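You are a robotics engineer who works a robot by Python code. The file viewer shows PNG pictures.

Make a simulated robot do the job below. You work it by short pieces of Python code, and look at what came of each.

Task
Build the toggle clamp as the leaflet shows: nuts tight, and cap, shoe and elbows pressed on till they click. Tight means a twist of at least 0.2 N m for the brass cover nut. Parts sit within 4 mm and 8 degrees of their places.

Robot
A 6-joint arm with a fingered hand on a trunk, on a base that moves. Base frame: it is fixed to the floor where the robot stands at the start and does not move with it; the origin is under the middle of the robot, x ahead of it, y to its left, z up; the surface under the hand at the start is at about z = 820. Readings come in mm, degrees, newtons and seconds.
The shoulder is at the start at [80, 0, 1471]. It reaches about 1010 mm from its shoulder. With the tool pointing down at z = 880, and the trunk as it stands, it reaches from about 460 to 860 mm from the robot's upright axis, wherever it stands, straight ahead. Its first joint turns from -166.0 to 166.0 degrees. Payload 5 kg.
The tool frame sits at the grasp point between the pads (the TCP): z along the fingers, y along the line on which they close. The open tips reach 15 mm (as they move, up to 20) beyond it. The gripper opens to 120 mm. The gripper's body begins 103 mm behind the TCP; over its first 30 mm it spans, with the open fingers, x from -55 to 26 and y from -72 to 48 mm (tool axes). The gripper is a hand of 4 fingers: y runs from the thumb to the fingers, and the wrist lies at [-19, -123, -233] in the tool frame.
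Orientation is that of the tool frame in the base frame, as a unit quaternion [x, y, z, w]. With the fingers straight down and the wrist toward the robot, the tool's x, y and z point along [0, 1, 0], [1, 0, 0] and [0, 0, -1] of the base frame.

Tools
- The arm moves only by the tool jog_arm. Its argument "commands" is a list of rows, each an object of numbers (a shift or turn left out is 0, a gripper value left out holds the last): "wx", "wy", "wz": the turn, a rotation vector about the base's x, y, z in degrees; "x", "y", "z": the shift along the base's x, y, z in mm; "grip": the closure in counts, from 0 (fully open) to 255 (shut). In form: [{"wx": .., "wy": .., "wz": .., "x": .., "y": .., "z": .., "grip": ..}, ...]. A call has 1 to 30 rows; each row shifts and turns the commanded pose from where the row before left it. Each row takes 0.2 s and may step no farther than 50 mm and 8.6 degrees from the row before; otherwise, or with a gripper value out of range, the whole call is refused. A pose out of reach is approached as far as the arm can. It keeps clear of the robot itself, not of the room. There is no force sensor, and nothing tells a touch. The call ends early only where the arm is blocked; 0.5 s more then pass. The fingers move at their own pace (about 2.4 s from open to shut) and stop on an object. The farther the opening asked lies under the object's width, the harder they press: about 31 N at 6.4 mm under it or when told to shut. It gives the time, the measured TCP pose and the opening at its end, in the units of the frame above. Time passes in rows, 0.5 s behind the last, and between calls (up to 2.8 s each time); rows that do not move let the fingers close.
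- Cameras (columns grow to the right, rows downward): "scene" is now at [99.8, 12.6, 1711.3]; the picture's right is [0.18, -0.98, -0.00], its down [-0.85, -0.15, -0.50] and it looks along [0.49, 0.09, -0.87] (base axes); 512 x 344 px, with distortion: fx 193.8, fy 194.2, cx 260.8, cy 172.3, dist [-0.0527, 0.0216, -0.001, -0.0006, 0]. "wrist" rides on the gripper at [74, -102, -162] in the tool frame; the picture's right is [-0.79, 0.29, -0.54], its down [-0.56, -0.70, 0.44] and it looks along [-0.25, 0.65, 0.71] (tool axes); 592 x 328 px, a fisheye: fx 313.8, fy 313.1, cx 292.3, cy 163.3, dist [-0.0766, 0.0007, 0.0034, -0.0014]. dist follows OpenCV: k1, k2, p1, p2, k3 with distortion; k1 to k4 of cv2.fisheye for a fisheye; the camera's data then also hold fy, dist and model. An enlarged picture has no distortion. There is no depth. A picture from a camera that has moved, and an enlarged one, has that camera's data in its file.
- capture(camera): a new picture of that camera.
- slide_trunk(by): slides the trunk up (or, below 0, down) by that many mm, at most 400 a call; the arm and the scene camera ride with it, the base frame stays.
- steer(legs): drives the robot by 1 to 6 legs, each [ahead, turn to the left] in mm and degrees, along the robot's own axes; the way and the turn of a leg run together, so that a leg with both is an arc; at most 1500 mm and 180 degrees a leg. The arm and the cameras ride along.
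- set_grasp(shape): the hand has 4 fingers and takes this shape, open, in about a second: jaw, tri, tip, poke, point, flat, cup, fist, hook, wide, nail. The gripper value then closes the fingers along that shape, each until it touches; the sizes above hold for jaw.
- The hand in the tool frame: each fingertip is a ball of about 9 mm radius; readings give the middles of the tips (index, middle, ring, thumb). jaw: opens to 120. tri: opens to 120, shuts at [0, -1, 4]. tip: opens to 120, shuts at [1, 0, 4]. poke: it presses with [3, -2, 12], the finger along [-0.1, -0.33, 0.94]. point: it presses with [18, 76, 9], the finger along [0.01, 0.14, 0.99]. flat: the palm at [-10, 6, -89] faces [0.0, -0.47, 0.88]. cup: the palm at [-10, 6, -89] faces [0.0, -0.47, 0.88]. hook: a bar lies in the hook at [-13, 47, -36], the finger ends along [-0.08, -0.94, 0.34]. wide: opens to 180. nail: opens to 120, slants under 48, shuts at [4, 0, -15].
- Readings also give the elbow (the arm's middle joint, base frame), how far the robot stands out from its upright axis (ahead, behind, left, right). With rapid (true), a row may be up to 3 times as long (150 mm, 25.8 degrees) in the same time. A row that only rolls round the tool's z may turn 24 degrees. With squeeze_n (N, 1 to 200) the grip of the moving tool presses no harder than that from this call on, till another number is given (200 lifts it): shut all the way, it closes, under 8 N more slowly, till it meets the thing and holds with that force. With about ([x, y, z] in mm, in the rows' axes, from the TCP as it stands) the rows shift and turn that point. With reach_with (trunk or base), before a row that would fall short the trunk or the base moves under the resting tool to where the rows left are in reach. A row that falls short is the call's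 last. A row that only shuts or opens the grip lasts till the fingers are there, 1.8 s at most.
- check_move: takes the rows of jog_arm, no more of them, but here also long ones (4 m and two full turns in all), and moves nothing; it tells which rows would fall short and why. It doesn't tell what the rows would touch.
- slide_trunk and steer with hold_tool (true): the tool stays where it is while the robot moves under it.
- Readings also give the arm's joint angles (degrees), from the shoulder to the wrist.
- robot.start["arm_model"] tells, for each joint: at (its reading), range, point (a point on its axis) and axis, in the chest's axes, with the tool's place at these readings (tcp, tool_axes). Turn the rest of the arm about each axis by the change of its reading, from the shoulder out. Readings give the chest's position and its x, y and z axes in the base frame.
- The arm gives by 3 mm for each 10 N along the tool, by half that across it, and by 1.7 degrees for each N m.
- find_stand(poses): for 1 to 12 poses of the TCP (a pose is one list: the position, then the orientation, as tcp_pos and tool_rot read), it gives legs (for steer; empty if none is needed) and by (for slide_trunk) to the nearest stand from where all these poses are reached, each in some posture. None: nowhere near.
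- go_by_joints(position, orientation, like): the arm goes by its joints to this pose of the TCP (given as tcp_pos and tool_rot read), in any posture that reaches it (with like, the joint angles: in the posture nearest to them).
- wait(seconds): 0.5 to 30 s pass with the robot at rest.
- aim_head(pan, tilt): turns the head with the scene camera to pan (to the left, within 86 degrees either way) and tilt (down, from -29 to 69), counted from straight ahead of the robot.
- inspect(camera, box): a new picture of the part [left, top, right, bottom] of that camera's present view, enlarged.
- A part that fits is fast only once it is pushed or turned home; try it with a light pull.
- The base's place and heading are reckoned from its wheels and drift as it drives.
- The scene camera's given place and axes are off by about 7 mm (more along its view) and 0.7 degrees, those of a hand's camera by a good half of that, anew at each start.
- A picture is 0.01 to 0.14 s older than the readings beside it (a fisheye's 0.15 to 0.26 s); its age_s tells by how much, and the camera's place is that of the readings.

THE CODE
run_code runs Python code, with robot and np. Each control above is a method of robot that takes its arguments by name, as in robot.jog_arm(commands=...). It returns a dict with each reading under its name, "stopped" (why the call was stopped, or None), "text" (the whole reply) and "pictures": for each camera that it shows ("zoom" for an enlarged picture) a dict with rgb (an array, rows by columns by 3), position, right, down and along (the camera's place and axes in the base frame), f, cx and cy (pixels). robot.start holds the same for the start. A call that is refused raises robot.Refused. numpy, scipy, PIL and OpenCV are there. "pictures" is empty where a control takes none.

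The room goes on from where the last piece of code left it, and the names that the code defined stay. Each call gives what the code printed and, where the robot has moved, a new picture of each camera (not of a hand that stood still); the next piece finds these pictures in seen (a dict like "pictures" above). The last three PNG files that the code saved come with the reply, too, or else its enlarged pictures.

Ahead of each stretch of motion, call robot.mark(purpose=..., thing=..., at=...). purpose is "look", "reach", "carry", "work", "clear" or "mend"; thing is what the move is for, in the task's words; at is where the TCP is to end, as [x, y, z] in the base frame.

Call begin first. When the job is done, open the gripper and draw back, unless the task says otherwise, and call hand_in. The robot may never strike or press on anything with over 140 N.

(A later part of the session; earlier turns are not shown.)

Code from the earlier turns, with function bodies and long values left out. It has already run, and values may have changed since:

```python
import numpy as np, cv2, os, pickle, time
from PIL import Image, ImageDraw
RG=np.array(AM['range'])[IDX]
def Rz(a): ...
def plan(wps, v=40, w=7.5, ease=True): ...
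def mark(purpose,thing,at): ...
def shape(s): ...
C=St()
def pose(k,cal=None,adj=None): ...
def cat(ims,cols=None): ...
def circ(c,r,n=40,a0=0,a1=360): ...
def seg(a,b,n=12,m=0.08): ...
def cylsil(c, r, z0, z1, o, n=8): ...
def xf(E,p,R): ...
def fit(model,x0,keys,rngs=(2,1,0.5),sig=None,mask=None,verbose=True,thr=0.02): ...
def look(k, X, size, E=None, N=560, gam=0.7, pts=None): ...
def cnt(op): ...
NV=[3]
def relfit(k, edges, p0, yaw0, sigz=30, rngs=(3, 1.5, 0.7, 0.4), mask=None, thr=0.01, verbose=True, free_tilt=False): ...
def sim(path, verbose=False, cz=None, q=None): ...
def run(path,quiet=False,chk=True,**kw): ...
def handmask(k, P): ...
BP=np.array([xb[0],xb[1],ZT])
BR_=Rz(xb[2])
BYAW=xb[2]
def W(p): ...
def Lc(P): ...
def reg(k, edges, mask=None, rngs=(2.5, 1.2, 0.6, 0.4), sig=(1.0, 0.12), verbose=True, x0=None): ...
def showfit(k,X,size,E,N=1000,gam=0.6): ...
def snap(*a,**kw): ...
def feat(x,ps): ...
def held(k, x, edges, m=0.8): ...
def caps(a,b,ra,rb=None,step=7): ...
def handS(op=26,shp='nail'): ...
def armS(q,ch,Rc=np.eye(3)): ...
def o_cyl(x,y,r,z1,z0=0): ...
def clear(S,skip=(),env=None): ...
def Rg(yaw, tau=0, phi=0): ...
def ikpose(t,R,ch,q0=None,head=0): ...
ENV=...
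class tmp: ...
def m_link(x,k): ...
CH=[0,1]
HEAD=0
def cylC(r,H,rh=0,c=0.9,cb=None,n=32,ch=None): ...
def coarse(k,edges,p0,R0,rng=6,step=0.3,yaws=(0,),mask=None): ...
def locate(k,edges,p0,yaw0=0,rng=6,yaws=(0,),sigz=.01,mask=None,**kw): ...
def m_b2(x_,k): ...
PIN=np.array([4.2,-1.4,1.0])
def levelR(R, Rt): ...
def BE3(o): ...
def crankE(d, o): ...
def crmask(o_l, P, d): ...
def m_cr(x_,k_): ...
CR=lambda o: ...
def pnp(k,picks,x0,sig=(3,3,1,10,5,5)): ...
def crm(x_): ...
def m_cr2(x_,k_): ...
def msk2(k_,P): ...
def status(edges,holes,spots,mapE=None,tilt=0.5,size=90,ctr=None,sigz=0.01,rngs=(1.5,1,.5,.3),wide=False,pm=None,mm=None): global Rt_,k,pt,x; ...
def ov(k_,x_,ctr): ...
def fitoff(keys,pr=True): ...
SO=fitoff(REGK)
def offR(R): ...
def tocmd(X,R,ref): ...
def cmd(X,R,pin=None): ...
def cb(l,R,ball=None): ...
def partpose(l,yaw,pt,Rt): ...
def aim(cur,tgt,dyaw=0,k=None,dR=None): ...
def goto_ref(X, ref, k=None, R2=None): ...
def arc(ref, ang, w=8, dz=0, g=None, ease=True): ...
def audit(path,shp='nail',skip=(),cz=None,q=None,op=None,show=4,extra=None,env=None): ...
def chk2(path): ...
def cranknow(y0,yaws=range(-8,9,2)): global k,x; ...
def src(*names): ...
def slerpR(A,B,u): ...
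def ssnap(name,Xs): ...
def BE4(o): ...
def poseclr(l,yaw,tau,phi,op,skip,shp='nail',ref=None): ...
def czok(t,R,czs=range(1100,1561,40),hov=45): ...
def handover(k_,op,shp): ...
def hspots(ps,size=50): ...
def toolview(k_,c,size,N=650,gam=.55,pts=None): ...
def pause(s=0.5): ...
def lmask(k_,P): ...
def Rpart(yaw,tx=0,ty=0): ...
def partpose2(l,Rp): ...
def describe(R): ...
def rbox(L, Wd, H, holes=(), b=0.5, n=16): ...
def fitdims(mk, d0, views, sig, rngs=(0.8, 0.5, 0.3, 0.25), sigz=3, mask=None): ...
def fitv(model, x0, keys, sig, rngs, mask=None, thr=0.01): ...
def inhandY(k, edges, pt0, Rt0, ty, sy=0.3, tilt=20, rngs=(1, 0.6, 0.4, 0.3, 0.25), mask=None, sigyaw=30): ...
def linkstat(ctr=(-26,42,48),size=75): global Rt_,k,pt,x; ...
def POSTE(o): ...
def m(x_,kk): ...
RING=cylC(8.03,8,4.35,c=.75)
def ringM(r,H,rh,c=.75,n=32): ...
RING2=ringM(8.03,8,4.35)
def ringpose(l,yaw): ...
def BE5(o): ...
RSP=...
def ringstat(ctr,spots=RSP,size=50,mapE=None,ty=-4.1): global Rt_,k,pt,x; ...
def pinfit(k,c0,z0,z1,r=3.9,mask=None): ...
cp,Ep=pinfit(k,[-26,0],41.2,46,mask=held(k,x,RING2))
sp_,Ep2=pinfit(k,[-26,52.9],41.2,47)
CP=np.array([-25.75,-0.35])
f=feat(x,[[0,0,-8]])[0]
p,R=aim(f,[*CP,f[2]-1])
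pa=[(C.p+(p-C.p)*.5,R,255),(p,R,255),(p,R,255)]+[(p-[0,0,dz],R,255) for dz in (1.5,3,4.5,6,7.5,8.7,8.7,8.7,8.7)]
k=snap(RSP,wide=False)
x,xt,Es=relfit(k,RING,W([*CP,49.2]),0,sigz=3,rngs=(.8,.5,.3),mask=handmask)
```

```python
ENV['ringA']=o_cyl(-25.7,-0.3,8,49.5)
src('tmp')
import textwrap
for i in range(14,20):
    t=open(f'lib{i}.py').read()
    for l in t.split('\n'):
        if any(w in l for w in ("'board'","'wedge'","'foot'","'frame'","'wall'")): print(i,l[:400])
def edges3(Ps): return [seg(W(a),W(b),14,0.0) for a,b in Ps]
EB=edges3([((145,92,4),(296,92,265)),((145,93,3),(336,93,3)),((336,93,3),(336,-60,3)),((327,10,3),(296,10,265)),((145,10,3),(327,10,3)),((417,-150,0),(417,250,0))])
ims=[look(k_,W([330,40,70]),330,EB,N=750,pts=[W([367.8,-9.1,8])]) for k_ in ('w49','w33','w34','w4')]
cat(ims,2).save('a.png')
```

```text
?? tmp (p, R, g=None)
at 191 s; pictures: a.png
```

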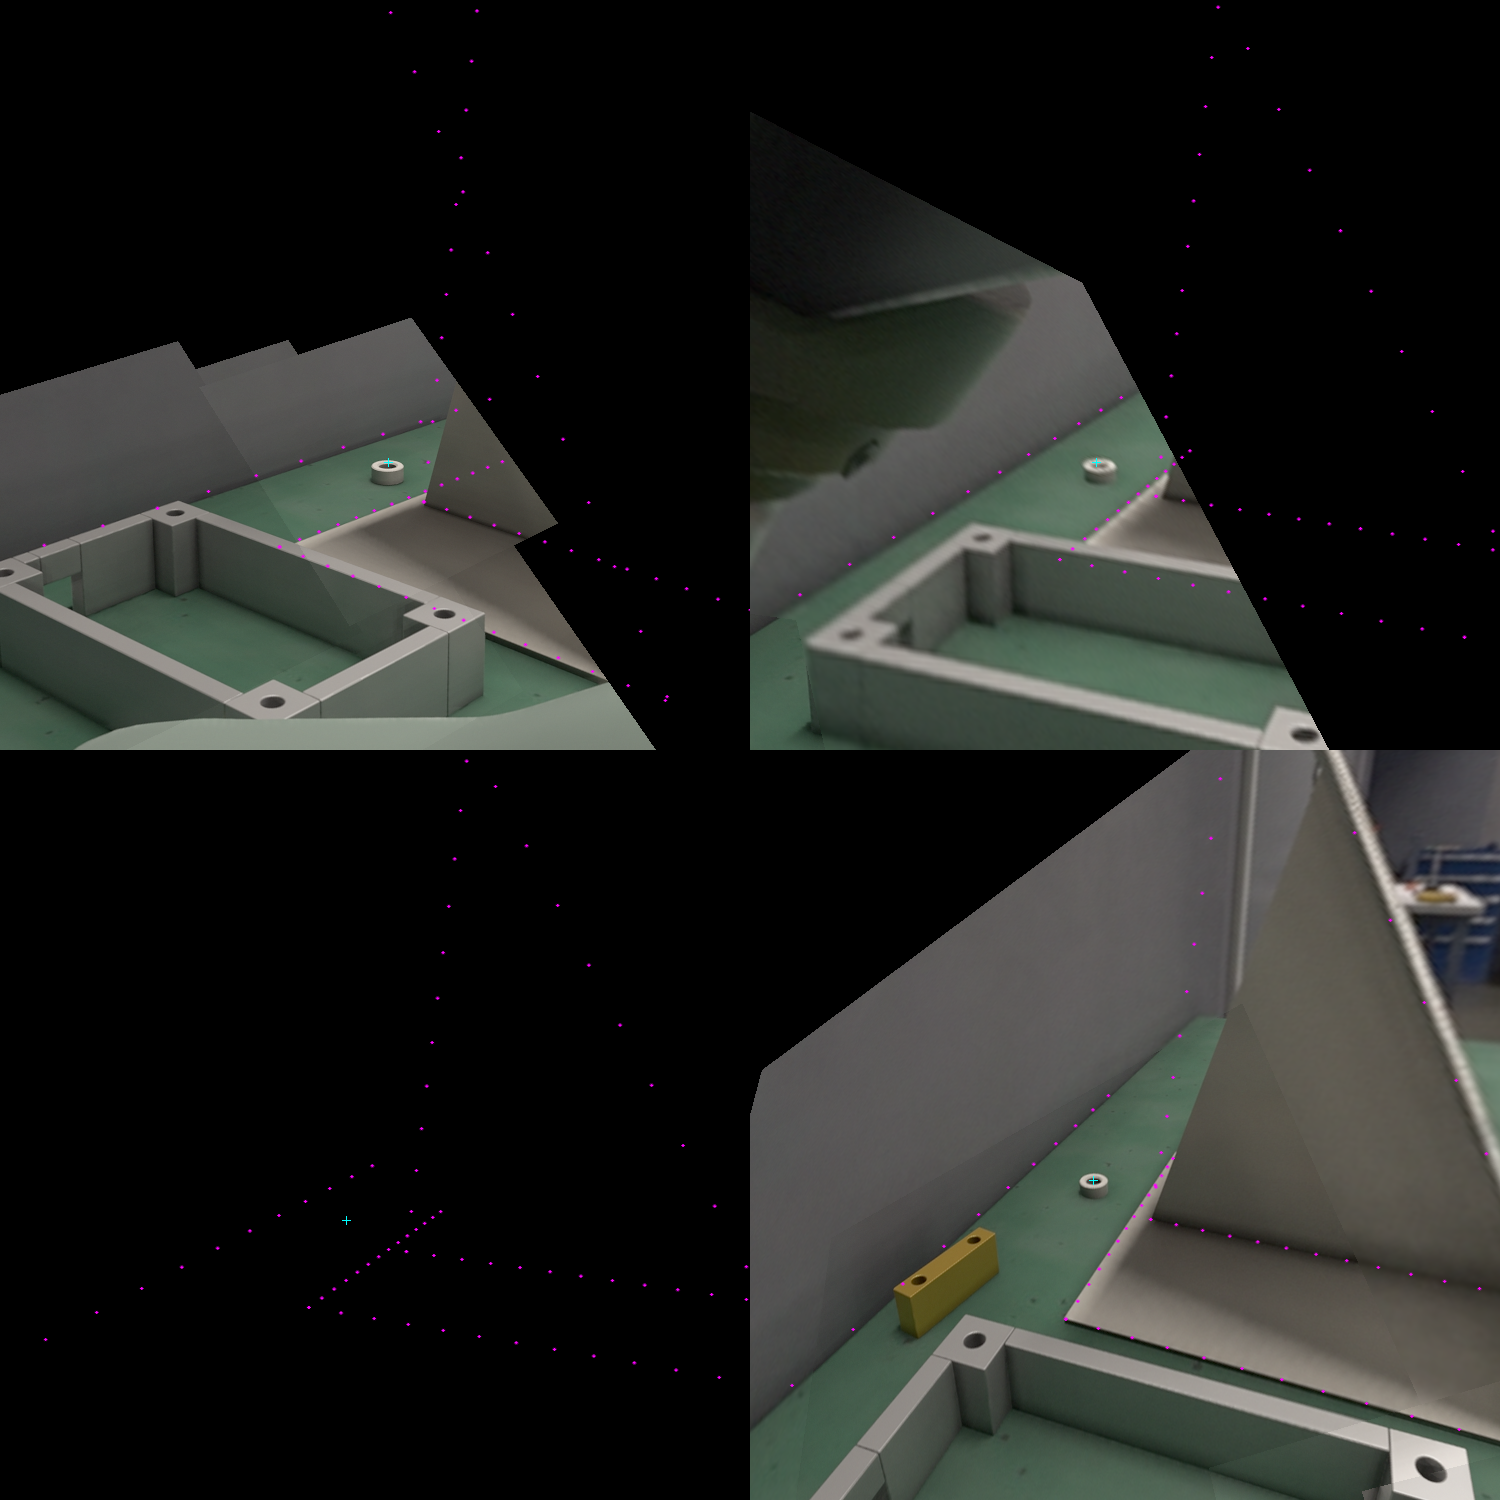

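```python
a=look('s49',W([420,505,60]),260,N=700,gam=.45,pts=[W([x_,509,z]) for z in (30,80,130) for x_ in (417,427,437)])
# side section of the obstacle model
xs=np.arange(120,450,1.);zs=np.arange(330,-10,-1.);G=np.stack(np.meshgrid(xs,zs),-1)
im=np.zeros((*G.shape[:2],3),np.uint8)
for j,yy in enumerate((0,50,180)):
    P=np.c_[G[...,0].ravel(),np.full(G[...,0].size,yy),G[...,1].ravel()]
    d=np.min([f(P) for f in ENV.values()],0).reshape(G.shape[:2]); im[...,j]=(d<=0.6)*255
cat([a,cv2.resize(im,None,fx=2,fy=2,interpolation=cv2.INTER_NEAREST)]).save('a.png')
RB=np.array([367.8,-9.1,0])
def handS2(op,shp='nail'):
    S=handS(op,shp); S['wrist']=caps([-19,-123,-233],[-19,-80,-176],48,38,15); return S
res=[]
S0=handS2(22)
for yaw in range(-150,151,5):
    for tau in range(-45,46,5):
        for phi in (-6,0,6):
            R=Rg(yaw+BYAW,tau,phi); t=W(RB)-R@PIN
            c=clear({n:np.c_[s[:,:3]@R.T+t,s[:,3]] for n,s in S0.items()},env={n:ENV[n] for n in ('wall','board','wedge','frame')})
            res.append((c[0][0],yaw,tau,phi,c[:3]))
res.sort(key=lambda r:-r[0])
for r in res[:12]: print(r)
```

```text
(1.9, -55, -15, 6, [(1.9, 'palm', 'wall'), (4.7, 'wrist', 'board'), (17.9, 'thumb', 'wedge')])
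(0.2, 115, -15, -6, [(0.2, 'cam', 'wedge'), (0.9, 'wrist', 'wall'), (27.9, 'wrist', 'board')])
(-2.3, -60, -15, 6, [(-2.3, 'cam', 'wall'), (15.2, 'wrist', 'board'), (18.1, 'ring', 'wedge')])
(-3.2, 120, -20, 0, [(-3.2, 'wrist', 'wall'), (0.0, 'index', 'wedge'), (37.2, 'wrist', 'board')])
(-3.6, -60, -10, 6, [(-3.6, 'wrist', 'board'), (9.3, 'palm', 'wall'), (14.2, 'ring', 'wedge')])
(-3.9, -55, -15, 0, [(-3.9, 'palm', 'wall'), (-3.1, 'wrist', 'board'), (19.1, 'thumb', 'wedge')])
(-4.2, -50, -20, 6, [(-4.2, 'palm', 'wall'), (13.8, 'wrist', 'board'), (16.2, 'thumb', 'wedge')])
(-4.2, -45, -20, 6, [(-4.2, 'index', 'wall'), (3.1, 'wrist', 'board'), (12.7, 'thumb', 'wedge')])
(-4.3, -65, -10, 6, [(-4.3, 'cam', 'wall'), (6.9, 'wrist', 'board'), (13.6, 'ring', 'wedge')])
(-4.4, -70, -5, 6, [(-4.4, 'cam', 'wall'), (-0.1, 'wrist', 'board'), (9.1, 'ring', 'wedge')])
(-4.6, 120, -20, -6, [(-4.6, 'palm', 'wedge'), (9.1, 'wrist', 'wall'), (21.5, 'wrist', 'board')])
(-5.0, -55, -20, 6, [(-5.0, 'palm', 'wall'), (19.1, 'thumb', 'wedge'), (24.3, 'wrist', 'board')])
at 191 s; pictures: a.png
```

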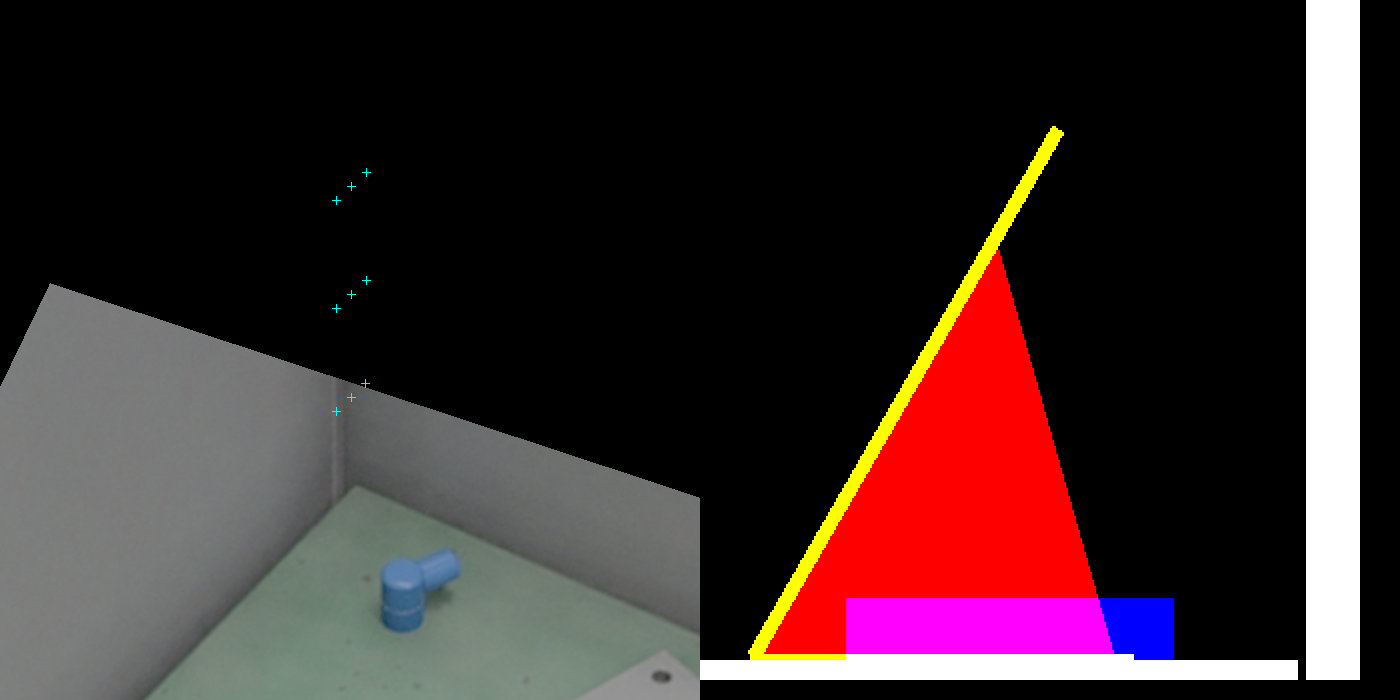

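```python
ENV['wall']=lambda P: 419-P[:,0]
print(CH,HEAD,C.r['chest position'],C.r['robot x, y, heading'])
FAR={n:ENV[n] for n in ('wall','board','wedge','frame','lwall','cover')}
def fullclr(X,R,ref,S0,czs,env=FAR,dxy=(0,0),hov=(0,),skipn=()):
    t=X-R@ref; S={n:np.c_[s[:,:3]@R.T+t,s[:,3]] for n,s in S0.items()}
    c=clear(S,env=env)
    if c[0][0]<0 or not len(czs): return c[0][0],None,c[:3],None
    best=None
    for cz in czs:
        ch=np.array([CH[0]+dxy[0],CH[1]+dxy[1],cz]); ok=True
        for dz in hov[::-1]:
            q,e=ikpose(t-offR(R)+[0,0,dz],R,ch,head=HEAD)
            if e>.1 or np.minimum(q-RG[:,0],RG[:,1]-q)[[1,3,4,5]].min()<2 or not 12<q[2]<144 or q[1]<-15: ok=False;break
        if not ok: continue
        S2=dict(S); S2.update(armS(q,ch+SO[:3],Rz(HEAD))); c2=clear(S2,env=env)
        if best is None or c2[0][0]>best[0]: best=(c2[0][0],cz,c2[:3],np.round(q))
    return best or (-99,None,c[:3],None)
S0=handS2(26)
for pos in ((368,30),(368,50),(368,70),(360,70),(368,90)):
    res=[]
    for yaw in range(-90,-14,5):
        for tau in (-10,-5,0,5,10):
            R=Rg(yaw+BYAW,tau,3); r=fullclr(W([*pos,0]),R,PIN,S0,())
            res.append((r[0],yaw,tau))
    res.sort(reverse=True); out=[]
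    for _,yaw,tau in res[:8]:
        r=fullclr(W([*pos,0]),Rg(yaw+BYAW,tau,3),PIN,S0,range(1060,1361,50),hov=(0,30)); out.append((r[0],yaw,tau,r[1:]))
    out.sort(key=lambda r:-r[0]); print(pos)
    for o in out[:3]: print('   ',o)
```

```text
[0, 1] 0 [0.3, 0.3, 1450.8] [1.7, -0.5, 0.2]
(368, 30)
    (3.1, -75, 5, (1160, [(3.1, 'fore', 'board'), (3.2, 'ring', 'wedge'), (5.6, 'cam', 'wall')], array([-18.,  67.,  29., -40., -91.,  88.])))
    (2.2, -70, 0, (1160, [(2.2, 'fore', 'board'), (2.6, 'cam', 'wall'), (8.0, 'ring', 'wedge')], array([-17.,  73.,  18., -40., -87.,  85.])))
    (0.7, -65, -5, (1060, [(0.7, 'fore', 'board'), (1.2, 'cam', 'wall'), (13.1, 'ring', 'wedge')], array([-17.,  80.,  19., -40., -94.,  73.])))
(368, 50)
    (13.9, -65, 0, (1060, [(13.9, 'ring', 'wedge'), (14.1, 'fore', 'board'), (14.7, 'index', 'wall')], array([-19.,  72.,  36., -40., -98.,  71.])))
    (10.5, -60, 0, (1110, [(10.5, 'wrist', 'board'), (10.6, 'index', 'wall'), (15.9, 'ring', 'wedge')], array([-18.,  66.,  41., -39., -94.,  68.])))
    (8.1, -70, 5, (1060, [(8.1, 'ring', 'wedge'), (15.4, 'wrist', 'board'), (17.2, 'cam', 'wall')], array([-19.,  70.,  41., -40., -99.,  76.])))
(368, 70)
    (4.3, -55, 5, (1060, [(4.3, 'wrist', 'board'), (5.9, 'thumb', 'frame'), (9.7, 'index', 'wall')], array([-19.,  64.,  54., -36., -97.,  61.])))
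    (4.1, -55, 0, (1060, [(4.1, 'thumb', 'frame'), (6.6, 'index', 'wall'), (17.7, 'wrist', 'board')], array([-19.,  68.,  46., -38., -97.,  61.])))
    (3.2, -60, 5, (1060, [(3.2, 'thumb', 'frame'), (13.2, 'wrist', 'board'), (13.8, 'index', 'wall')], array([-19.,  66.,  50., -38., -98.,  67.])))
(360, 70)
    (5.4, -50, 0, (1060, [(5.4, 'wrist', 'board'), (6.8, 'thumb', 'frame'), (11.0, 'index', 'wall')], array([-19.,  64.,  54., -36., -98.,  54.])))
    (4.9, -45, -5, (1060, [(4.9, 'index', 'wall'), (7.6, 'thumb', 'frame'), (11.5, 'wrist', 'board')], array([-19.,  66.,  51., -37., -97.,  49.])))
    (4.7, -50, -5, (1060, [(4.7, 'thumb', 'frame'), (8.1, 'index', 'wall'), (19.6, 'wrist', 'board')], array([-20.,  68.,  45., -39., -98.,  54.])))
(368, 90)
    (-5.9, -40, 0, (None, [(-5.9, 'thumb', 'frame'), (-3.5, 'index', 'wall'), (6.2, 'wrist', 'board')], None))
    (-6.3, -35, 0, (None, [(-6.3, 'index', 'wall'), (-2.5, 'thumb', 'frame'), (-2.5, 'wrist', 'board')], None))
    (-7.3, -45, 5, (None, [(-7.3, 'thumb', 'frame'), (0.6, 'wrist', 'board'), (2.2, 'index', 'wall')], None))
at 191 s; pictures: none, as the robot has not moved
```

```python
_handS=handS
def handS(op=26,shp='nail'):
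    if shp!='point': return _handS(op,shp)
    S=_handS(10,'nail')
    S['index']=np.vstack([caps((18,75,5.6),(17.5,71,-20),9,10),caps((17.5,71,-20),(16,62,-52),10,11),caps((16,62,-52),(12,32,-92),11,13)])
    S['thumb']=np.vstack([caps((-5,0,-20),(0,-30,-25),11,12),caps((0,-30,-25),(2,-48,-60),12,14),caps((2,-48,-60),(0,-32,-105),15,22)])
    return S
TIPP=np.array([18.5,75,5.6]); SP=handS2(0,'point')
res=[]
for yaw in range(-100,-59,5):
    for tau in (-10,-5,0,5,10,15):
        for phi in (-10,-5,0,5,10):
            R=Rg(yaw+BYAW,tau,phi); r=[fullclr(W([*pos,15]),R,TIPP,SP,()) for pos in ((367.8,-9.1),(367,25),(366,55))]
            res.append((min(a[0] for a in r),yaw,tau,phi))
res.sort(reverse=True)
for _,yaw,tau,phi in res[:14]:
    R=Rg(yaw+BYAW,tau,phi); print(_,yaw,tau,phi)
    for pos in ((367.8,-9.1),(366,55)): print('     ',fullclr(W([*pos,15]),R,TIPP,SP,(1080,1130,1180),hov=(0,30)))
```

```text
1.4 -75 -5 0
      (2.2, 1080, [(2.2, 'ring', 'wedge'), (7.5, 'cam', 'wall'), (18.3, 'palm', 'board')], array([ -20.,   80.,   21.,  -38., -104.,   82.]))
      (-99, None, [(1.4, 'thumb', 'frame'), (9.3, 'cam', 'wall'), (48.2, 'palm', 'board')], None)
0.6 -90 10 -5
      (2.5, 1080, [(2.5, 'palm', 'wedge'), (3.5, 'cam', 'wall'), (10.4, 'palm', 'board')], array([ -19.,   74.,   34.,  -35., -106.,   99.]))
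      (-99, None, [(0.6, 'thumb', 'frame'), (5.3, 'cam', 'wall'), (44.1, 'palm', 'board')], None)
-0.6 -80 0 -5
      (-0.6, None, [(-0.6, 'palm', 'wedge'), (2.3, 'cam', 'wall'), (3.4, 'wrist', 'board')], None)
      (-99, None, [(4.1, 'cam', 'wall'), (6.0, 'thumb', 'frame'), (41.0, 'palm', 'board')], None)
-0.7 -95 15 -10
      (-0.7, None, [(-0.7, 'wrist', 'board'), (1.7, 'palm', 'wedge'), (6.6, 'cam', 'wall')], None)
      (4.4, 1080, [(4.4, 'thumb', 'frame'), (8.4, 'cam', 'wall'), (40.6, 'palm', 'board')], array([ -23.,   79.,   24.,  -31., -102.,  115.]))
-0.9 -80 0 0
      (4.3, 1080, [(4.3, 'palm', 'wedge'), (5.1, 'cam', 'wall'), (18.5, 'palm', 'board')], array([ -20.,   78.,   26.,  -38., -105.,   88.]))
      (-0.9, None, [(-0.9, 'thumb', 'frame'), (6.9, 'cam', 'wall'), (47.9, 'palm', 'board')], None)
-1.8 -70 -10 0
      (-1.8, None, [(-1.8, 'ring', 'wedge'), (11.3, 'cam', 'wall'), (19.4, 'wrist', 'board')], None)
      (-99, None, [(3.1, 'thumb', 'frame'), (13.1, 'cam', 'wall'), (49.8, 'palm', 'board')], None)
-1.9 -85 5 -5
      (-1.9, None, [(-1.9, 'palm', 'wedge'), (2.4, 'cam', 'wall'), (5.8, 'wrist', 'board')], None)
      (-99, None, [(3.2, 'thumb', 'frame'), (4.2, 'cam', 'wall'), (41.8, 'palm', 'board')], None)
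-1.9 -90 15 -5
      (3.1, 1080, [(3.1, 'palm', 'wedge'), (4.3, 'palm', 'board'), (19.8, 'cam', 'wall')], array([ -20.,   68.,   46.,  -37., -107.,   99.]))
      (-1.9, None, [(-1.9, 'thumb', 'frame'), (21.6, 'cam', 'wall'), (40.2, 'palm', 'board')], None)
-1.9 -95 15 -5
      (5.0, 1080, [(5.0, 'cam', 'wall'), (9.9, 'palm', 'wedge'), (16.1, 'palm', 'board')], array([ -20.,   73.,   35.,  -36., -105.,  107.]))
      (-1.9, None, [(-1.9, 'thumb', 'frame'), (6.8, 'cam', 'wall'), (47.9, 'palm', 'board')], None)
-2.0 -75 0 0
      (-2.0, None, [(-2.0, 'palm', 'wedge'), (7.1, 'palm', 'board'), (22.2, 'cam', 'wall')], None)
      (-0.4, None, [(-0.4, 'thumb', 'frame'), (24.0, 'cam', 'wall'), (40.3, 'palm', 'board')], None)
-2.1 -75 -5 -5
      (-2.1, None, [(-2.1, 'ring', 'wedge'), (3.4, 'cam', 'wall'), (3.6, 'wrist', 'board')], None)
      (-99, None, [(5.2, 'cam', 'wall'), (8.6, 'thumb', 'frame'), (41.7, 'palm', 'board')], None)
-2.7 -80 5 0
      (-0.7, None, [(-0.7, 'palm', 'wedge'), (8.7, 'palm', 'board'), (20.6, 'cam', 'wall')], None)
      (-2.7, None, [(-2.7, 'thumb', 'frame'), (22.4, 'cam', 'wall'), (41.4, 'palm', 'board')], None)
-3.2 -70 -5 0
      (-3.2, None, [(-3.2, 'ring', 'wedge'), (6.9, 'palm', 'board'), (25.0, 'cam', 'wall')], None)
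      (1.6, 1080, [(1.6, 'thumb', 'frame'), (26.8, 'cam', 'wall'), (40.7, 'palm', 'board')], array([ -24.,   82.,   16.,  -38., -101.,   83.]))
-3.5 -85 5 0
      (3.9, 1080, [(3.9, 'cam', 'wall'), (5.9, 'palm', 'wedge'), (20.3, 'palm', 'board')], array([ -20.,   76.,   28.,  -39., -105.,   94.]))
      (-3.5, None, [(-3.5, 'thumb', 'frame'), (5.7, 'cam', 'wall'), (48.7, 'palm', 'board')], None)
at 191 s; pictures: none, as the robot has not moved
```

```python
ST=handS2(0,'tip'); THB=np.array([1,-9.8,10.0])
res=[]
for yaw in range(-85,-44,5):
    for tau in (-10,-5,0,5,10):
        for phi in (10,15,20,25,30,35):
            R=Rg(yaw+BYAW,tau,phi); r=[fullclr(W([*pos,15.5]),R,THB,ST,()) for pos in ((367.8,-9.1),(367,25),(366,55))]
            res.append((min(a[0] for a in r),yaw,tau,phi))
res.sort(reverse=True)
for _,yaw,tau,phi in res[:12]:
    R=Rg(yaw+BYAW,tau,phi); print(_,yaw,tau,phi)
    for pos in ((367.8,-9.1),(366,55)): print('     ',fullclr(W([*pos,15.5]),R,THB,ST,(1060,1110,1160,1210),hov=(0,30)))
```

```text
16.6 -60 -10 30
      (16.6, 1060, [(16.6, 'ring', 'wedge'), (20.0, 'index', 'wall'), (31.1, 'fore', 'board')], array([-21.,  68.,  36., -68., -92.,  67.]))
      (-99, None, [(18.3, 'thumb', 'frame'), (21.8, 'index', 'wall'), (35.5, 'ring', 'wedge')], None)
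15.4 -60 -10 25
      (15.4, 1060, [(15.4, 'index', 'wall'), (19.1, 'ring', 'wedge'), (22.4, 'fore', 'board')], array([-20.,  70.,  35., -63., -93.,  65.]))
      (-99, None, [(17.2, 'index', 'wall'), (23.8, 'thumb', 'frame'), (35.2, 'ring', 'wedge')], None)
15.3 -65 -5 25
      (15.3, 1060, [(15.3, 'ring', 'wedge'), (17.8, 'cam', 'wall'), (21.5, 'fore', 'board')], array([-20.,  69.,  37., -62., -94.,  69.]))
      (-99, None, [(19.6, 'cam', 'wall'), (24.8, 'thumb', 'frame'), (29.3, 'ring', 'wedge')], None)
15.1 -55 -10 30
      (15.1, 1060, [(15.1, 'ring', 'wedge'), (21.5, 'index', 'wall'), (23.1, 'wrist', 'board')], array([-21.,  63.,  47., -66., -90.,  59.]))
      (19.5, 1060, [(19.5, 'thumb', 'frame'), (23.3, 'index', 'wall'), (36.0, 'ring', 'wedge')], array([-26.,  69.,  34., -67., -92.,  67.]))
13.7 -55 -10 25
      (16.3, 1060, [(16.3, 'wrist', 'board'), (17.0, 'index', 'wall'), (19.0, 'ring', 'wedge')], array([-20.,  65.,  46., -61., -92.,  57.]))
      (18.8, 1060, [(18.8, 'index', 'wall'), (24.7, 'thumb', 'frame'), (36.3, 'ring', 'wedge')], array([-24.,  70.,  33., -62., -93.,  66.]))
13.2 -65 -5 20
      (13.3, 1160, [(13.3, 'cam', 'wall'), (13.9, 'fore', 'board'), (17.4, 'ring', 'wedge')], array([-19.,  68.,  25., -57., -88.,  80.]))
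      (-99, None, [(15.1, 'cam', 'wall'), (28.8, 'ring', 'wedge'), (30.4, 'thumb', 'frame')], None)
12.9 -60 -10 35
      (13.4, 1060, [(13.4, 'ring', 'wedge'), (24.6, 'index', 'wall'), (37.5, 'fore', 'board')], array([-22.,  66.,  36., -72., -91.,  69.]))
      (-99, None, [(12.9, 'thumb', 'frame'), (26.4, 'index', 'wall'), (36.3, 'ring', 'wedge')], None)
12.9 -65 -5 30
      (12.9, 1060, [(12.9, 'ring', 'wedge'), (21.8, 'cam', 'wall'), (30.4, 'fore', 'board')], array([-21.,  67.,  37., -67., -93.,  71.]))
      (-99, None, [(19.2, 'thumb', 'frame'), (23.6, 'cam', 'wall'), (30.2, 'ring', 'wedge')], None)
11.3 -55 -10 35
      (11.3, 1060, [(11.3, 'ring', 'wedge'), (24.5, 'index', 'wall'), (29.0, 'wrist', 'board')], array([-22.,  61.,  48., -71., -88.,  61.]))
      (14.2, 1060, [(14.2, 'thumb', 'frame'), (26.3, 'index', 'wall'), (36.0, 'ring', 'wedge')], array([-26.,  67.,  35., -72., -91.,  69.]))
11.3 -60 -5 30
      (11.3, 1060, [(11.3, 'ring', 'wedge'), (20.4, 'palm', 'board'), (25.7, 'index', 'wall')], array([-21.,  62.,  48., -66., -91.,  64.]))
      (20.4, 1060, [(20.4, 'thumb', 'frame'), (27.5, 'index', 'wall'), (30.5, 'ring', 'wedge')], array([-25.,  68.,  36., -67., -93.,  71.]))
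10.7 -60 -10 20
      (10.7, 1060, [(10.7, 'index', 'wall'), (12.7, 'fore', 'board'), (21.7, 'ring', 'wedge')], array([-19.,  72.,  33., -58., -94.,  64.]))
      (-99, None, [(12.5, 'index', 'wall'), (29.1, 'thumb', 'frame'), (35.5, 'ring', 'wedge')], None)
10.2 -65 -5 35
      (10.2, 1060, [(10.2, 'ring', 'wedge'), (25.2, 'cam', 'wall'), (37.1, 'fore', 'board')], array([-22.,  66.,  36., -72., -92.,  73.]))
      (-99, None, [(13.7, 'thumb', 'frame'), (27.0, 'cam', 'wall'), (31.7, 'ring', 'wedge')], None)
at 191 s; pictures: none, as the robot has not moved
```

```python
def handS(op=26,shp='nail'):
    if shp!='poke': return _handS(op,shp)
    S=_handS(0,'tip')
    S['index']=np.vstack([caps(POK,(6.3,7,-8),9,10),caps((6.3,7,-8),(7,36,-36),10,11),caps((7,36,-36),(12,32,-92),11,13)])
    S['thumb']=np.vstack([caps((0,-25,-15),(0,-50,-30),11,12),caps((0,-50,-30),(2,-52,-60),12,14),caps((2,-52,-60),(0,-32,-105),15,22)])
    return S
POK=np.array([4.6,1,9.1]); SK=handS2(0,'poke')
ALL={n:f for n,f in ENV.items() if n not in ('table','foot')}
def best(poses,czs,dxs):
    for dx in dxs:
        for cz in czs:
            r=[fullclr(X,R,ref,S,(cz,),env=ALL,dxy=(dx,0),hov=(0,30)) for X,R,ref,S in poses]
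            if all(a[1] for a in r): print('   dx',dx,'cz',cz,[(a[2][0],int(a[3][2])) for a in r])
res=[]
for yaw in range(-85,-44,5):
    for tau in (-15,-10,-5,0,5,10):
        for phi in (10,15,20,25):
            R=Rg(yaw+BYAW,tau,phi); r=[fullclr(W([*pos,15.5]),R,POK,SK,()) for pos in ((367.8,-9.1),(367,25),(366,52))]
            res.append((min(a[0] for a in r),yaw,tau,phi,[a[2][0] for a in r]))
res.sort(reverse=True)
for r in res[:8]: print(r)
_,yaw,tau,phi,_=res[0]; R=Rg(yaw+BYAW,tau,phi)
best([(W([367.8,-9.1,15.5]),R,POK,SK),(W([366,52,15.5]),R,POK,SK),(W([366,54,0]),Rg(-62+BYAW,0,3),PIN,S0)],range(1040,1361,40),(0,40,80))
```

```text
(10.7, -50, -15, 20, [(10.7, 'wrist', 'board'), (15.8, 'index', 'wall'), (11.4, 'thumb', 'frame')])
(9.3, -60, -10, 15, [(9.3, 'wrist', 'board'), (15.2, 'index', 'wall'), (13.2, 'thumb', 'frame')])
(8.9, -55, -15, 20, [(13.0, 'index', 'wall'), (13.8, 'index', 'wall'), (8.9, 'thumb', 'frame')])
(8.7, -60, -10, 20, [(12.7, 'ring', 'wedge'), (18.7, 'ring', 'wedge'), (8.7, 'thumb', 'frame')])
(8.2, -65, -5, 20, [(9.0, 'ring', 'wedge'), (14.4, 'ring', 'wedge'), (8.2, 'thumb', 'frame')])
(7.9, -55, -15, 15, [(7.9, 'index', 'wall'), (8.7, 'index', 'wall'), (9.7, 'index', 'wall')])
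(6.8, -60, -15, 20, [(9.2, 'cam', 'wall'), (10.0, 'cam', 'wall'), (6.8, 'thumb', 'frame')])
(6.3, -55, -10, 20, [(6.3, 'wrist', 'board'), (17.7, 'ring', 'wedge'), (11.0, 'thumb', 'frame')])
   dx 0 cz 1040 [((-29.6, 'elbow', 'sNL'), 46), ((2.4, 'upper', 'sNL'), 35), ((2.9, 'elbow', 'sNL'), 41)]
   dx 0 cz 1080 [((-8.3, 'elbow', 'sNL'), 45), ((11.4, 'thumb', 'frame'), 33), ((14.2, 'index', 'wall'), 40)]
   dx 0 cz 1120 [((12.9, 'wrist', 'board'), 42), ((11.4, 'thumb', 'frame'), 29), ((14.2, 'index', 'wall'), 38)]
   dx 0 cz 1160 [((12.9, 'wrist', 'board'), 38), ((11.4, 'thumb', 'frame'), 20), ((14.2, 'index', 'wall'), 34)]
   dx 40 cz 1040 [((-54.3, 'elbow', 'link'), 62), ((-52.3, 'elbow', 'port1'), 55), ((-31.7, 'elbow', 'pin'), 59)]
   dx 40 cz 1080 [((-41.0, 'elbow', 'pin'), 61), ((-31.7, 'upper', 'sNL'), 54), ((-19.5, 'elbow', 'sNL'), 58)]
   dx 40 cz 1120 [((-28.1, 'elbow', 'sNL'), 60), ((-10.9, 'upper', 'sNL'), 52), ((-6.0, 'elbow', 'sNL'), 57)]
   dx 40 cz 1160 [((-3.6, 'elbow', 'sNL'), 57), ((11.4, 'thumb', 'frame'), 48), ((14.2, 'index', 'wall'), 55)]
   dx 40 cz 1200 [((12.9, 'wrist', 'board'), 53), ((11.4, 'thumb', 'frame'), 43), ((14.2, 'index', 'wall'), 51)]
   dx 40 cz 1240 [((12.9, 'wrist', 'board'), 47), ((11.4, 'thumb', 'frame'), 36), ((14.2, 'index', 'wall'), 47)]
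   dx 40 cz 1280 [((12.9, 'wrist', 'board'), 40), ((11.4, 'thumb', 'frame'), 23), ((14.2, 'index', 'wall'), 40)]
   dx 80 cz 1120 [((-52.8, 'elbow', 'pin'), 72), ((-42.9, 'elbow', 'port1'), 65), ((-29.2, 'elbow', 'pin'), 70)]
   dx 80 cz 1160 [((-28.0, 'elbow', 'sNL'), 70), ((-23.7, 'elbow', 'sNL'), 63), ((-11.3, 'elbow', 'sNL'), 68)]
   dx 80 cz 1200 [((-7.5, 'elbow', 'sNL'), 66), ((4.8, 'elbow', 'sNL'), 59), ((8.6, 'elbow', 'sNL'), 66)]
   dx 80 cz 1240 [((12.9, 'wrist', 'board'), 62), ((11.4, 'thumb', 'frame'), 55), ((14.2, 'index', 'wall'), 62)]
   dx 80 cz 1280 [((12.9, 'wrist', 'board'), 57), ((11.4, 'thumb', 'frame'), 48), ((14.2, 'index', 'wall'), 57)]
   dx 80 cz 1320 [((12.9, 'wrist', 'board'), 50), ((11.4, 'thumb', 'frame'), 39), ((14.2, 'index', 'wall'), 51)]
   dx 80 cz 1360 [((12.9, 'wrist', 'board'), 40), ((11.4, 'thumb', 'frame'), 23), ((14.2, 'index', 'wall'), 42)]
at 191 s; pictures: none, as the robot has not moved
```

```python
RK=Rg(-55+BYAW,-12,18)
def ck(l,R=None): return tocmd(W(l),RK if R is None else R,POK)
DZ=300
pre=ck([335,135,80+DZ])
p1=C.p+[0,0,50]
mid=ck([90,150,230],slerpR(C.R,RK,.6))
path=plan([(p1,C.R,C.g),(p1+[15,25,30],slerpR(C.R,RK,.2),C.g),(mid,slerpR(C.R,RK,.6),C.g),(pre,RK,C.g)],v=45,w=7.5)
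q=audit(path[1:],'nail',op=22,show=5); print(chk2(path),np.round(q))
cz0=C.r['chest position'][2]
for dz in range(0,DZ+1,50):
    audit([(pre-[0,0,dz],RK,0)],'poke',cz=cz0-dz,q=q,show=3)
with tmp(pre-[0,0,DZ],RK,0):
    pa=plan([(ck([362,75,55]),RK,0),(ck([368,10,42]),RK,0),(ck([368,-9,32]),RK,0),(ck([368,-9,15.5]),RK,0),(ck([366,52,15.5]),RK,0)],v=12)
    audit(pa,'poke',cz=cz0-DZ,q=q,show=6); print(np.round(sim(pa,cz=cz0-DZ,q=q)[::3,:6]))
```

```text
margins [123.   46.5  14.9 105.4   0.   90.6] err 30.15 max step [ 3.8  7.9 13.4  4.8  4.6  5.1]
rows 14 [(29.1, 'index', 'crank', 0), (42.3, 'index', 'wall', 13), (53.3, 'index', 'sFR', 0), (55.7, 'index', 'sNR', 0), (56.7, 'thumb', 'ringA', 0)]
would fall short: row 3, 4, 5, 6, 7 (row 3: joint 5 at its end (1 is at the shoulder); short by 10.0 mm and 1.0 degrees; another posture of the arm re [-30.  78.  17. -56. -96.  75.]
margins [133.7  46.5  14.9 107.6  19.2  97.2] err 0.01 max step 
rows 1 [(48.2, 'index', 'wall', 0), (117.7, 'index', 'board', 0), (154.7, 'wrist', 'lwall', 0)]
margins [133.7  46.5  14.9 107.6  19.2  97.2] err 0.01 max step 
rows 1 [(48.2, 'index', 'wall', 0), (76.2, 'index', 'board', 0), (154.7, 'wrist', 'lwall', 0)]
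margins [133.7  46.5  14.9 107.6  19.2  97.2] err 0.01 max step 
rows 1 [(47.4, 'index', 'board', 0), (48.2, 'index', 'wall', 0), (150.5, 'index', 'wedge', 0)]
margins [133.7  46.5  14.9 107.6  19.2  97.2] err 0.01 max step 
rows 1 [(22.9, 'ring', 'board', 0), (48.2, 'index', 'wall', 0), (127.1, 'ring', 'wedge', 0)]
margins [133.7  46.5  14.9 107.6  19.2  97.2] err 0.01 max step 
rows 1 [(17.9, 'ring', 'board', 0), (48.2, 'index', 'wall', 0), (104.5, 'ring', 'wedge', 0)]
margins [133.7  46.5  14.9 107.6  19.2  97.2] err 0.01 max step 
rows 1 [(27.4, 'palm', 'board', 0), (48.2, 'index', 'wall', 0), (90.0, 'index', 'frame', 0)]
margins [133.7  46.5  14.9 107.6  19.2  97.2] err 0.01 max step 
rows 1 [(40.0, 'index', 'frame', 0), (42.4, 'palm', 'board', 0), (48.2, 'index', 'wall', 0)]
margins [134.1   0.    0.   36.5   0.    0. ] err 928.75 max step [ 2.4 41.6  7.3 66.7 32.8 91.8]
rows 22 [(6.5, 'index', 'table', 15), (8.9, 'palm', 'board', 13), (12.0, 'thumb', 'frame', 21), (14.7, 'ring', 'wedge', 16), (15.2, 'index', 'wall', 12), (19.2, 'thumb', 'foot', 21)]
[[ -30.   77.   17.  -56.  -95.   75.]
 [ -27.   77.   16.  -56.  -93.   74.]
 [ -25.   79.    9.  -56.  -88.   77.]
 [ -24.  124.    2. -118.  -60.  172.]
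 [ -26.  124.    2.  -67. -103.  172.]
 [ -22.  124.    2. -126.  -74.  172.]
 [ -26.  124.    2.  -61.  -87.  172.]
 [ -27.  124.    2. -127.  -93.  172.]]
at 191 s; pictures: scene, wrist
```

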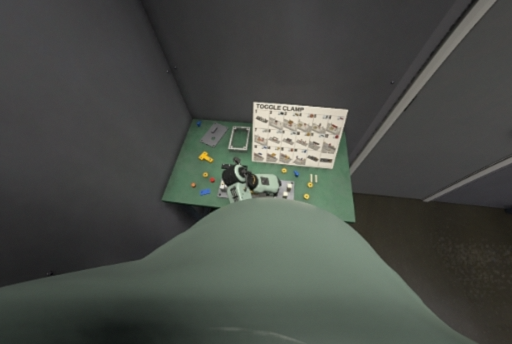

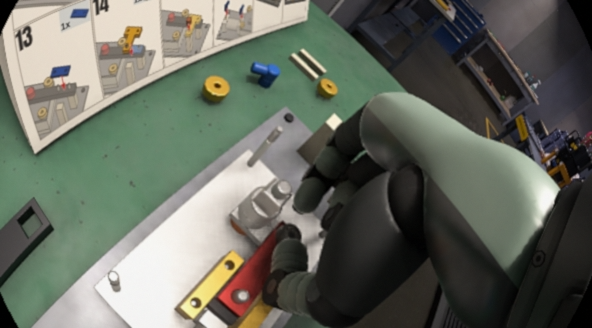

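```python
RK=Rg(-52+BYAW,-13,19)
for l in ([200,170,130],[230,160,140],[250,160,180],[270,150,200],[290,150,240]):
    X=W(l); out=[]
    for cz in (1450,1300,1140):
        r=fullclr(X,RK,POK,SK,(cz,),env=ALL); out.append((cz,r[2][0] if r[1] else None,r[3]))
    print(l,out)
for cz in (1120,1140,1160):
    print(cz,[(lambda r:(r[2][0] if r[1] else None,None if r[3] is None else r[3][2]))(fullclr(W(l),RK,POK,SK,(cz,),env=ALL)) for l in ([330,135,80],[355,80,60],[368,10,42],[368,-9,15.5],[366,52,15.5])])
    for l in ([367.8,-9.1,15.5],[366,52,15.5]):
        t=W(l)-RK@POK; q_,e=ikpose(t-offR(RK),RK,np.array([0,0,cz])); print('    ',clear(armS(q_,np.array([0,0,cz])+SO[:3]),env={n:f for n,f in ENV.items() if n not in('board','wall')})[:2])
```

```text
[200, 170, 130] [(1450, (60.0, 'mid', 'board'), array([-39.,  43.,  46., -57., -98.,  82.])), (1300, (60.0, 'mid', 'board'), array([ -39.,   45.,   67.,  -62., -110.,   61.])), (1140, None, None)]
[230, 160, 140] [(1450, (41.8, 'mid', 'board'), array([-37.,  48.,  39., -57., -95.,  83.])), (1300, (41.8, 'mid', 'board'), array([ -37.,   49.,   62.,  -61., -108.,   62.])), (1140, None, None)]
[250, 160, 180] [(1450, (42.7, 'mid', 'board'), array([-36.,  51.,  39., -57., -96.,  79.])), (1300, (42.7, 'mid', 'board'), array([ -36.,   54.,   59.,  -61., -108.,   60.])), (1140, None, None)]
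[270, 150, 200] [(1450, (30.8, 'mid', 'board'), array([-34.,  54.,  36., -57., -95.,  78.])), (1300, (30.8, 'mid', 'board'), array([ -34.,   57.,   55.,  -61., -106.,   59.])), (1140, (30.8, 'mid', 'board'), array([ -34.,   70.,   57.,  -65., -113.,   46.]))]
[290, 150, 240] [(1450, (36.7, 'mid', 'board'), array([-33.,  59.,  33., -57., -95.,  76.])), (1300, (36.7, 'mid', 'board'), array([ -33.,   63.,   50.,  -61., -106.,   58.])), (1140, (36.7, 'mid', 'board'), array([ -33.,   77.,   47.,  -64., -111.,   48.]))]
1120 [((40.0, 'index', 'frame'), np.float64(34.0)), ((28.8, 'index', 'wall'), np.float64(34.0)), ((12.2, 'wrist', 'board'), np.float64(41.0)), ((10.2, 'wrist', 'board'), np.float64(42.0)), ((12.1, 'thumb', 'frame'), np.float64(30.0))]
     [(21.0, 'elbow', 'sNL'), (38.0, 'elbow', 'port1')]
     [(60.0, 'upper', 'sNL'), (68.7, 'elbow', 'port1')]
1140 [((40.0, 'index', 'frame'), np.float64(33.0)), ((28.8, 'index', 'wall'), np.float64(32.0)), ((12.2, 'wrist', 'board'), np.float64(40.0)), ((10.2, 'wrist', 'board'), np.float64(41.0)), ((12.1, 'thumb', 'frame'), np.float64(27.0))]
     [(36.0, 'elbow', 'sNL'), (50.7, 'elbow', 'crank')]
     [(80.0, 'upper', 'sNL'), (88.3, 'elbow', 'port1')]
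1160 [((40.0, 'index', 'frame'), np.float64(31.0)), ((28.8, 'index', 'wall'), np.float64(30.0)), ((12.2, 'wrist', 'board'), np.float64(38.0)), ((10.2, 'wrist', 'board'), np.float64(38.0)), ((12.1, 'thumb', 'frame'), np.float64(21.0))]
     [(52.6, 'elbow', 'sNL'), (62.2, 'wrist', 'wedge')]
     [(90.8, 'wrist', 'frame'), (106.4, 'upper', 'sNL')]
at 191 s; pictures: none, as the robot has not moved
```

```python
WP=[295,150,205]
pre=ck(WP); p1=C.p+[0,0,46]
Rm1=Rg(-55,0,2); Rm2=Rg(-42,-5,8)
path=plan([(p1,Rg(-69,2,0),C.g),(p1+[25,35,18],Rm1,C.g),(ck([130,150,140],Rm2),Rm2,C.g),(pre,RK,C.g)],v=42,w=7.5)
q=audit(path[1:],'nail',op=22,show=5); print(chk2(path),np.round(q))
for cz in (1450,1350,1250,1150): q=audit([(pre,RK,0)],'poke',cz=cz,q=q,show=2); print(np.round(q))
with tmp(pre,RK,0):
    pa=plan([(ck([335,130,85]),RK,0),(ck([358,70,55]),RK,0),(ck([368,10,42]),RK,0),(ck([368,-9,32]),RK,0),(ck([368,-9,15.5]),RK,0),(ck([366,52,15.5]),RK,0)],v=12)
    audit(pa,'poke',cz=1150,q=q,show=6); print(np.round(sim(pa,cz=1150,q=q)[::3,:6]))
```

```text
margins [127.2  56.4   6.  106.8   5.8  82. ] err 1.73 max step [ 2.  10.3 21.7  2.5  5.8  9.5]
rows 13 [(19.4, 'index', 'crank', 0), (25.0, 'index', 'board', 10), (43.2, 'index', 'sFR', 0), (44.8, 'thumb', 'ringA', 0), (46.2, 'index', 'sNR', 0)]
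every row is in reach [-33.  68.   8. -57. -86.  90.]
margins [130.9  56.6   6.5 106.9  28.9  82.3] err 1.44 max step 
rows 1 [(25.3, 'ring', 'board', 0), (88.8, 'index', 'wall', 0)]
[-33.  67.   9. -57. -86.  90.]
margins [126.8   0.    0.   78.7   0.4   0. ] err 716.98 max step 
rows 1 [(25.3, 'ring', 'board', 0), (88.8, 'index', 'wall', 0)]
[ -37.  124.    2.  -85. -115.  172.]
margins [127.3   0.    0.   42.6   5.8   0. ] err 761.38 max step 
rows 1 [(25.3, 'ring', 'board', 0), (88.8, 'index', 'wall', 0)]
[ -37.  124.    2. -121. -109.  172.]
margins [130.    0.    0.   38.9  53.1   0. ] err 745.33 max step 
rows 1 [(25.3, 'ring', 'board', 0), (88.8, 'index', 'wall', 0)]
[ -34.  124.    2. -125.  -62.  172.]
margins [125.9   0.    0.   35.1   0.    0. ] err 925.75 max step [ 2.8  0.   0.  46.1 45.5  0. ]
rows 33 [(6.1, 'palm', 'board', 24), (6.5, 'index', 'table', 26), (12.1, 'thumb', 'frame', 32), (14.8, 'ring', 'wedge', 27), (15.8, 'index', 'wall', 23), (18.2, 'thumb', 'foot', 32)]
[[ -34.  124.    2.  -73.  -49.  172.]
 [ -36.  124.    2. -125. -108.  172.]
 [ -35.  124.    2.  -58.  -78.  172.]
 [ -33.  124.    2. -129.  -82.  172.]
 [ -34.  124.    2.  -60.  -90.  172.]
 [ -30.  124.    2. -128.  -78.  172.]
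 [ -29.  124.    2.  -61.  -89.  172.]
 [ -25.  124.    2. -128.  -87.  172.]
 [ -24.  124.    2.  -62.  -78.  172.]
 [ -23.  124.    2. -124. -104.  172.]
 [ -25.  124.    2.  -68.  -63.  172.]]
at 191 s; pictures: scene, wrist
```

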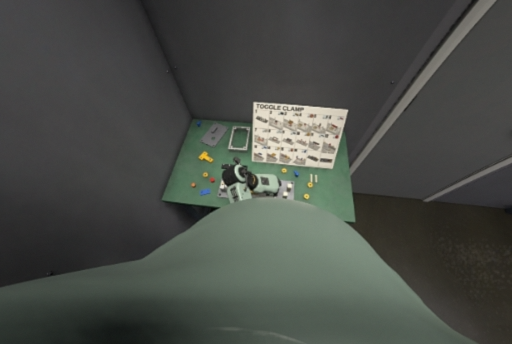

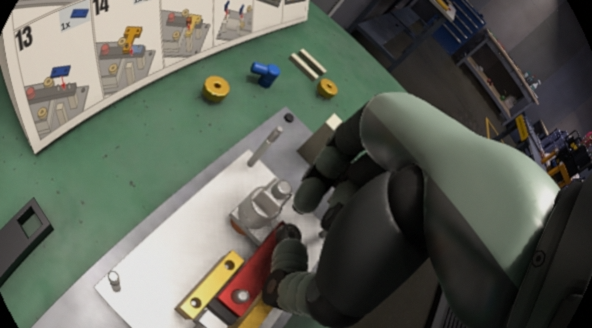

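```python
WP=[278,162,215]
pre=ck(WP)
path=plan([(p1,Rg(-69,2,0),C.g),(p1+[25,35,18],Rm1,C.g),(ck([125,160,145],Rm2),Rm2,C.g),(pre,RK,C.g)],v=40,w=7.5)
q=audit(path[1:],'nail',op=22,show=5); print(chk2(path),np.round(q))
for cz in (1400,1350,1300,1250,1200,1150): q=audit([(pre,RK,0)],'poke',cz=cz,q=q,show=2); print(np.round(q))
with tmp(pre,RK,0):
    pa=plan([(ck([335,130,85]),RK,0),(ck([358,70,55]),RK,0),(ck([368,10,42]),RK,0),(ck([368,-9,32]),RK,0),(ck([368,-9,15.5]),RK,0),(ck([366,52,15.5]),RK,0)],v=12)
    audit(pa,'poke',cz=1150,q=q,show=6); print(np.round(sim(pa,cz=1150,q=q)[::3,:6]))
```

```text
margins [126.1  65.   27.6 107.    5.8  91.5] err 0.02 max step [ 2.3  8.  14.1  2.7  2.2  5.6]
rows 13 [(19.5, 'index', 'crank', 0), (38.2, 'index', 'board', 10), (43.2, 'index', 'sFR', 0), (44.7, 'thumb', 'ringA', 0), (45.9, 'index', 'sNR', 0)]
every row is in reach [-35.  58.  30. -57. -94.  80.]
margins [129.3  66.8  38.5 106.   15.7  99.8] err 0.00 max step 
rows 1 [(42.6, 'mid', 'board', 0), (105.8, 'index', 'wall', 0)]
[-35.  57.  41. -58. -99.  72.]
margins [129.3  65.7  44.6 104.8  11.9 106.1] err 0.00 max step 
rows 1 [(42.6, 'mid', 'board', 0), (105.8, 'index', 'wall', 0)]
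[ -35.   58.   47.  -59. -103.   66.]
margins [129.3  63.4  48.3 103.4   8.9 111.4] err 0.00 max step 
rows 1 [(42.6, 'mid', 'board', 0), (105.8, 'index', 'wall', 0)]
[ -35.   61.   50.  -61. -106.   61.]
margins [129.3  60.2  50.1 102.1   6.5 116.1] err 0.02 max step 
rows 1 [(42.6, 'mid', 'board', 0), (105.8, 'index', 'wall', 0)]
[ -35.   64.   52.  -62. -109.   56.]
margins [129.3  56.2  50.3 100.8   4.6 120. ] err 0.02 max step 
rows 1 [(42.6, 'mid', 'board', 0), (105.8, 'index', 'wall', 0)]
[ -35.   68.   52.  -63. -110.   52.]
margins [129.3  51.5  48.9  99.6   3.1 123.1] err 0.02 max step 
rows 1 [(42.6, 'mid', 'board', 0), (105.8, 'index', 'wall', 0)]
[ -35.   72.   51.  -64. -112.   49.]
margins [129.5  51.8  22.3  99.9   3.5 101.9] err 0.01 max step [0.9 1.6 3.4 0.6 1.6 2. ]
rows 34 [(5.3, 'wrist', 'board', 25), (6.5, 'index', 'table', 27), (12.1, 'thumb', 'frame', 33), (14.8, 'ring', 'wedge', 28), (15.8, 'index', 'wall', 24), (18.2, 'thumb', 'foot', 33)]
[[ -34.   72.   50.  -64. -111.   49.]
 [ -33.   71.   48.  -62. -109.   53.]
 [ -32.   70.   44.  -61. -106.   57.]
 [ -31.   70.   39.  -59. -102.   61.]
 [ -30.   71.   30.  -58.  -98.   66.]
 [ -28.   70.   32.  -58.  -96.   65.]
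 [ -25.   69.   32.  -57.  -93.   65.]
 [ -23.   66.   36.  -57.  -92.   62.]
 [ -20.   63.   40.  -56.  -90.   60.]
 [ -19.   62.   39.  -56.  -88.   61.]
 [ -22.   65.   32.  -57.  -89.   66.]
 [ -24.   69.   24.  -57.  -88.   70.]]
at 191 s; pictures: scene, wrist
```

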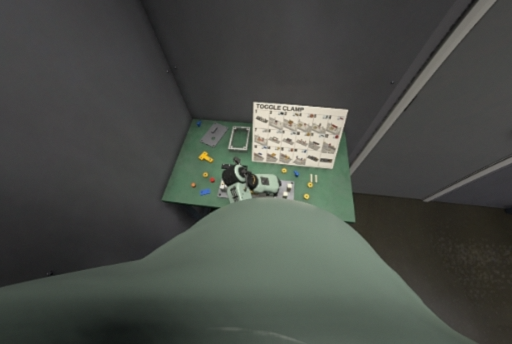

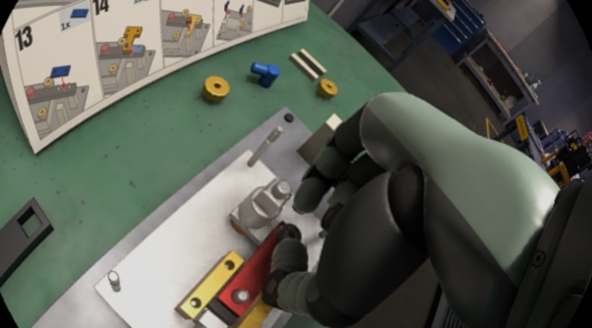

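```python
mark('reach','grey ring',ck([367.8,-9.1,15.5]))
run(path+[path[-1]]*2,squeeze_n=10)
shape('poke'); print(C.r['text'])
XB=W([367.8,-9.1,8])
k=snap([(XB,50),(XB,160),(W([296,92,265]),100),(W([330,100,10]),150),(C.p,130)],wide=True)
ks=ssnap('s%d'%NV[0],[W([296,92,265]),W([220,250,380]),W([278,162,230]),W([-10,30,40])])
Image.fromarray(toolview(k,[0,-10,-20],190,N=1000,pts=[np.array(f)+[.7,0,5.6] for f in C.r['fingertips']])).save('a.png')
```

```text
t 194.3 tcp [757.6, 233.9, 1040.9] yaw -48.8 dev [-2.3 -0.9  0.7] [ 0.26 -0.11  0.49] open 23.4 elb [376.1, 206.1, 1258.2] q [-35  57  33 -57 -95  79] stop None
poke 0.1 [[3.0, 6.9, 5.7], [-12.6, -4.3, -52.9], [-32.5, -9.1, -58.4], [13.6, -0.5, -45.8]]
t: 195.9
tcp_pos: [757.3, 233.9, 1041.0]
tool_rot: [0.924, 0.328, -0.045, 0.191]
opening: 0.1
shape: poke
fingertips: [[3.0, 6.9, 5.7], [-12.6, -4.3, -52.9], [-32.5, -9.1, -58.4], [13.6, -0.5, -45.8]]
joint angles: [-34.7, 56.5, 0.0, 33.5, -57.1, -94.9, 78.7]
elbow: [376.1, 206.1, 1258.2]
trunk travel left (down, up): [-730.0, 110.0]
robot x, y, heading: [1.7, -0.5, 0.2]
stands out: [803.0, 296.0, 465.0, 338.0]
chest position: [0.4, 0.6, 1450.8]
chest axes: [[1.0, 0.0, 0.0], [0.0, 1.0, -0.0002], [0.0, 0.0002, 1.0]]
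head pan, tilt: [10.3, 60.0]
view w76
at 196 s; pictures: scene, wrist, a.png
```

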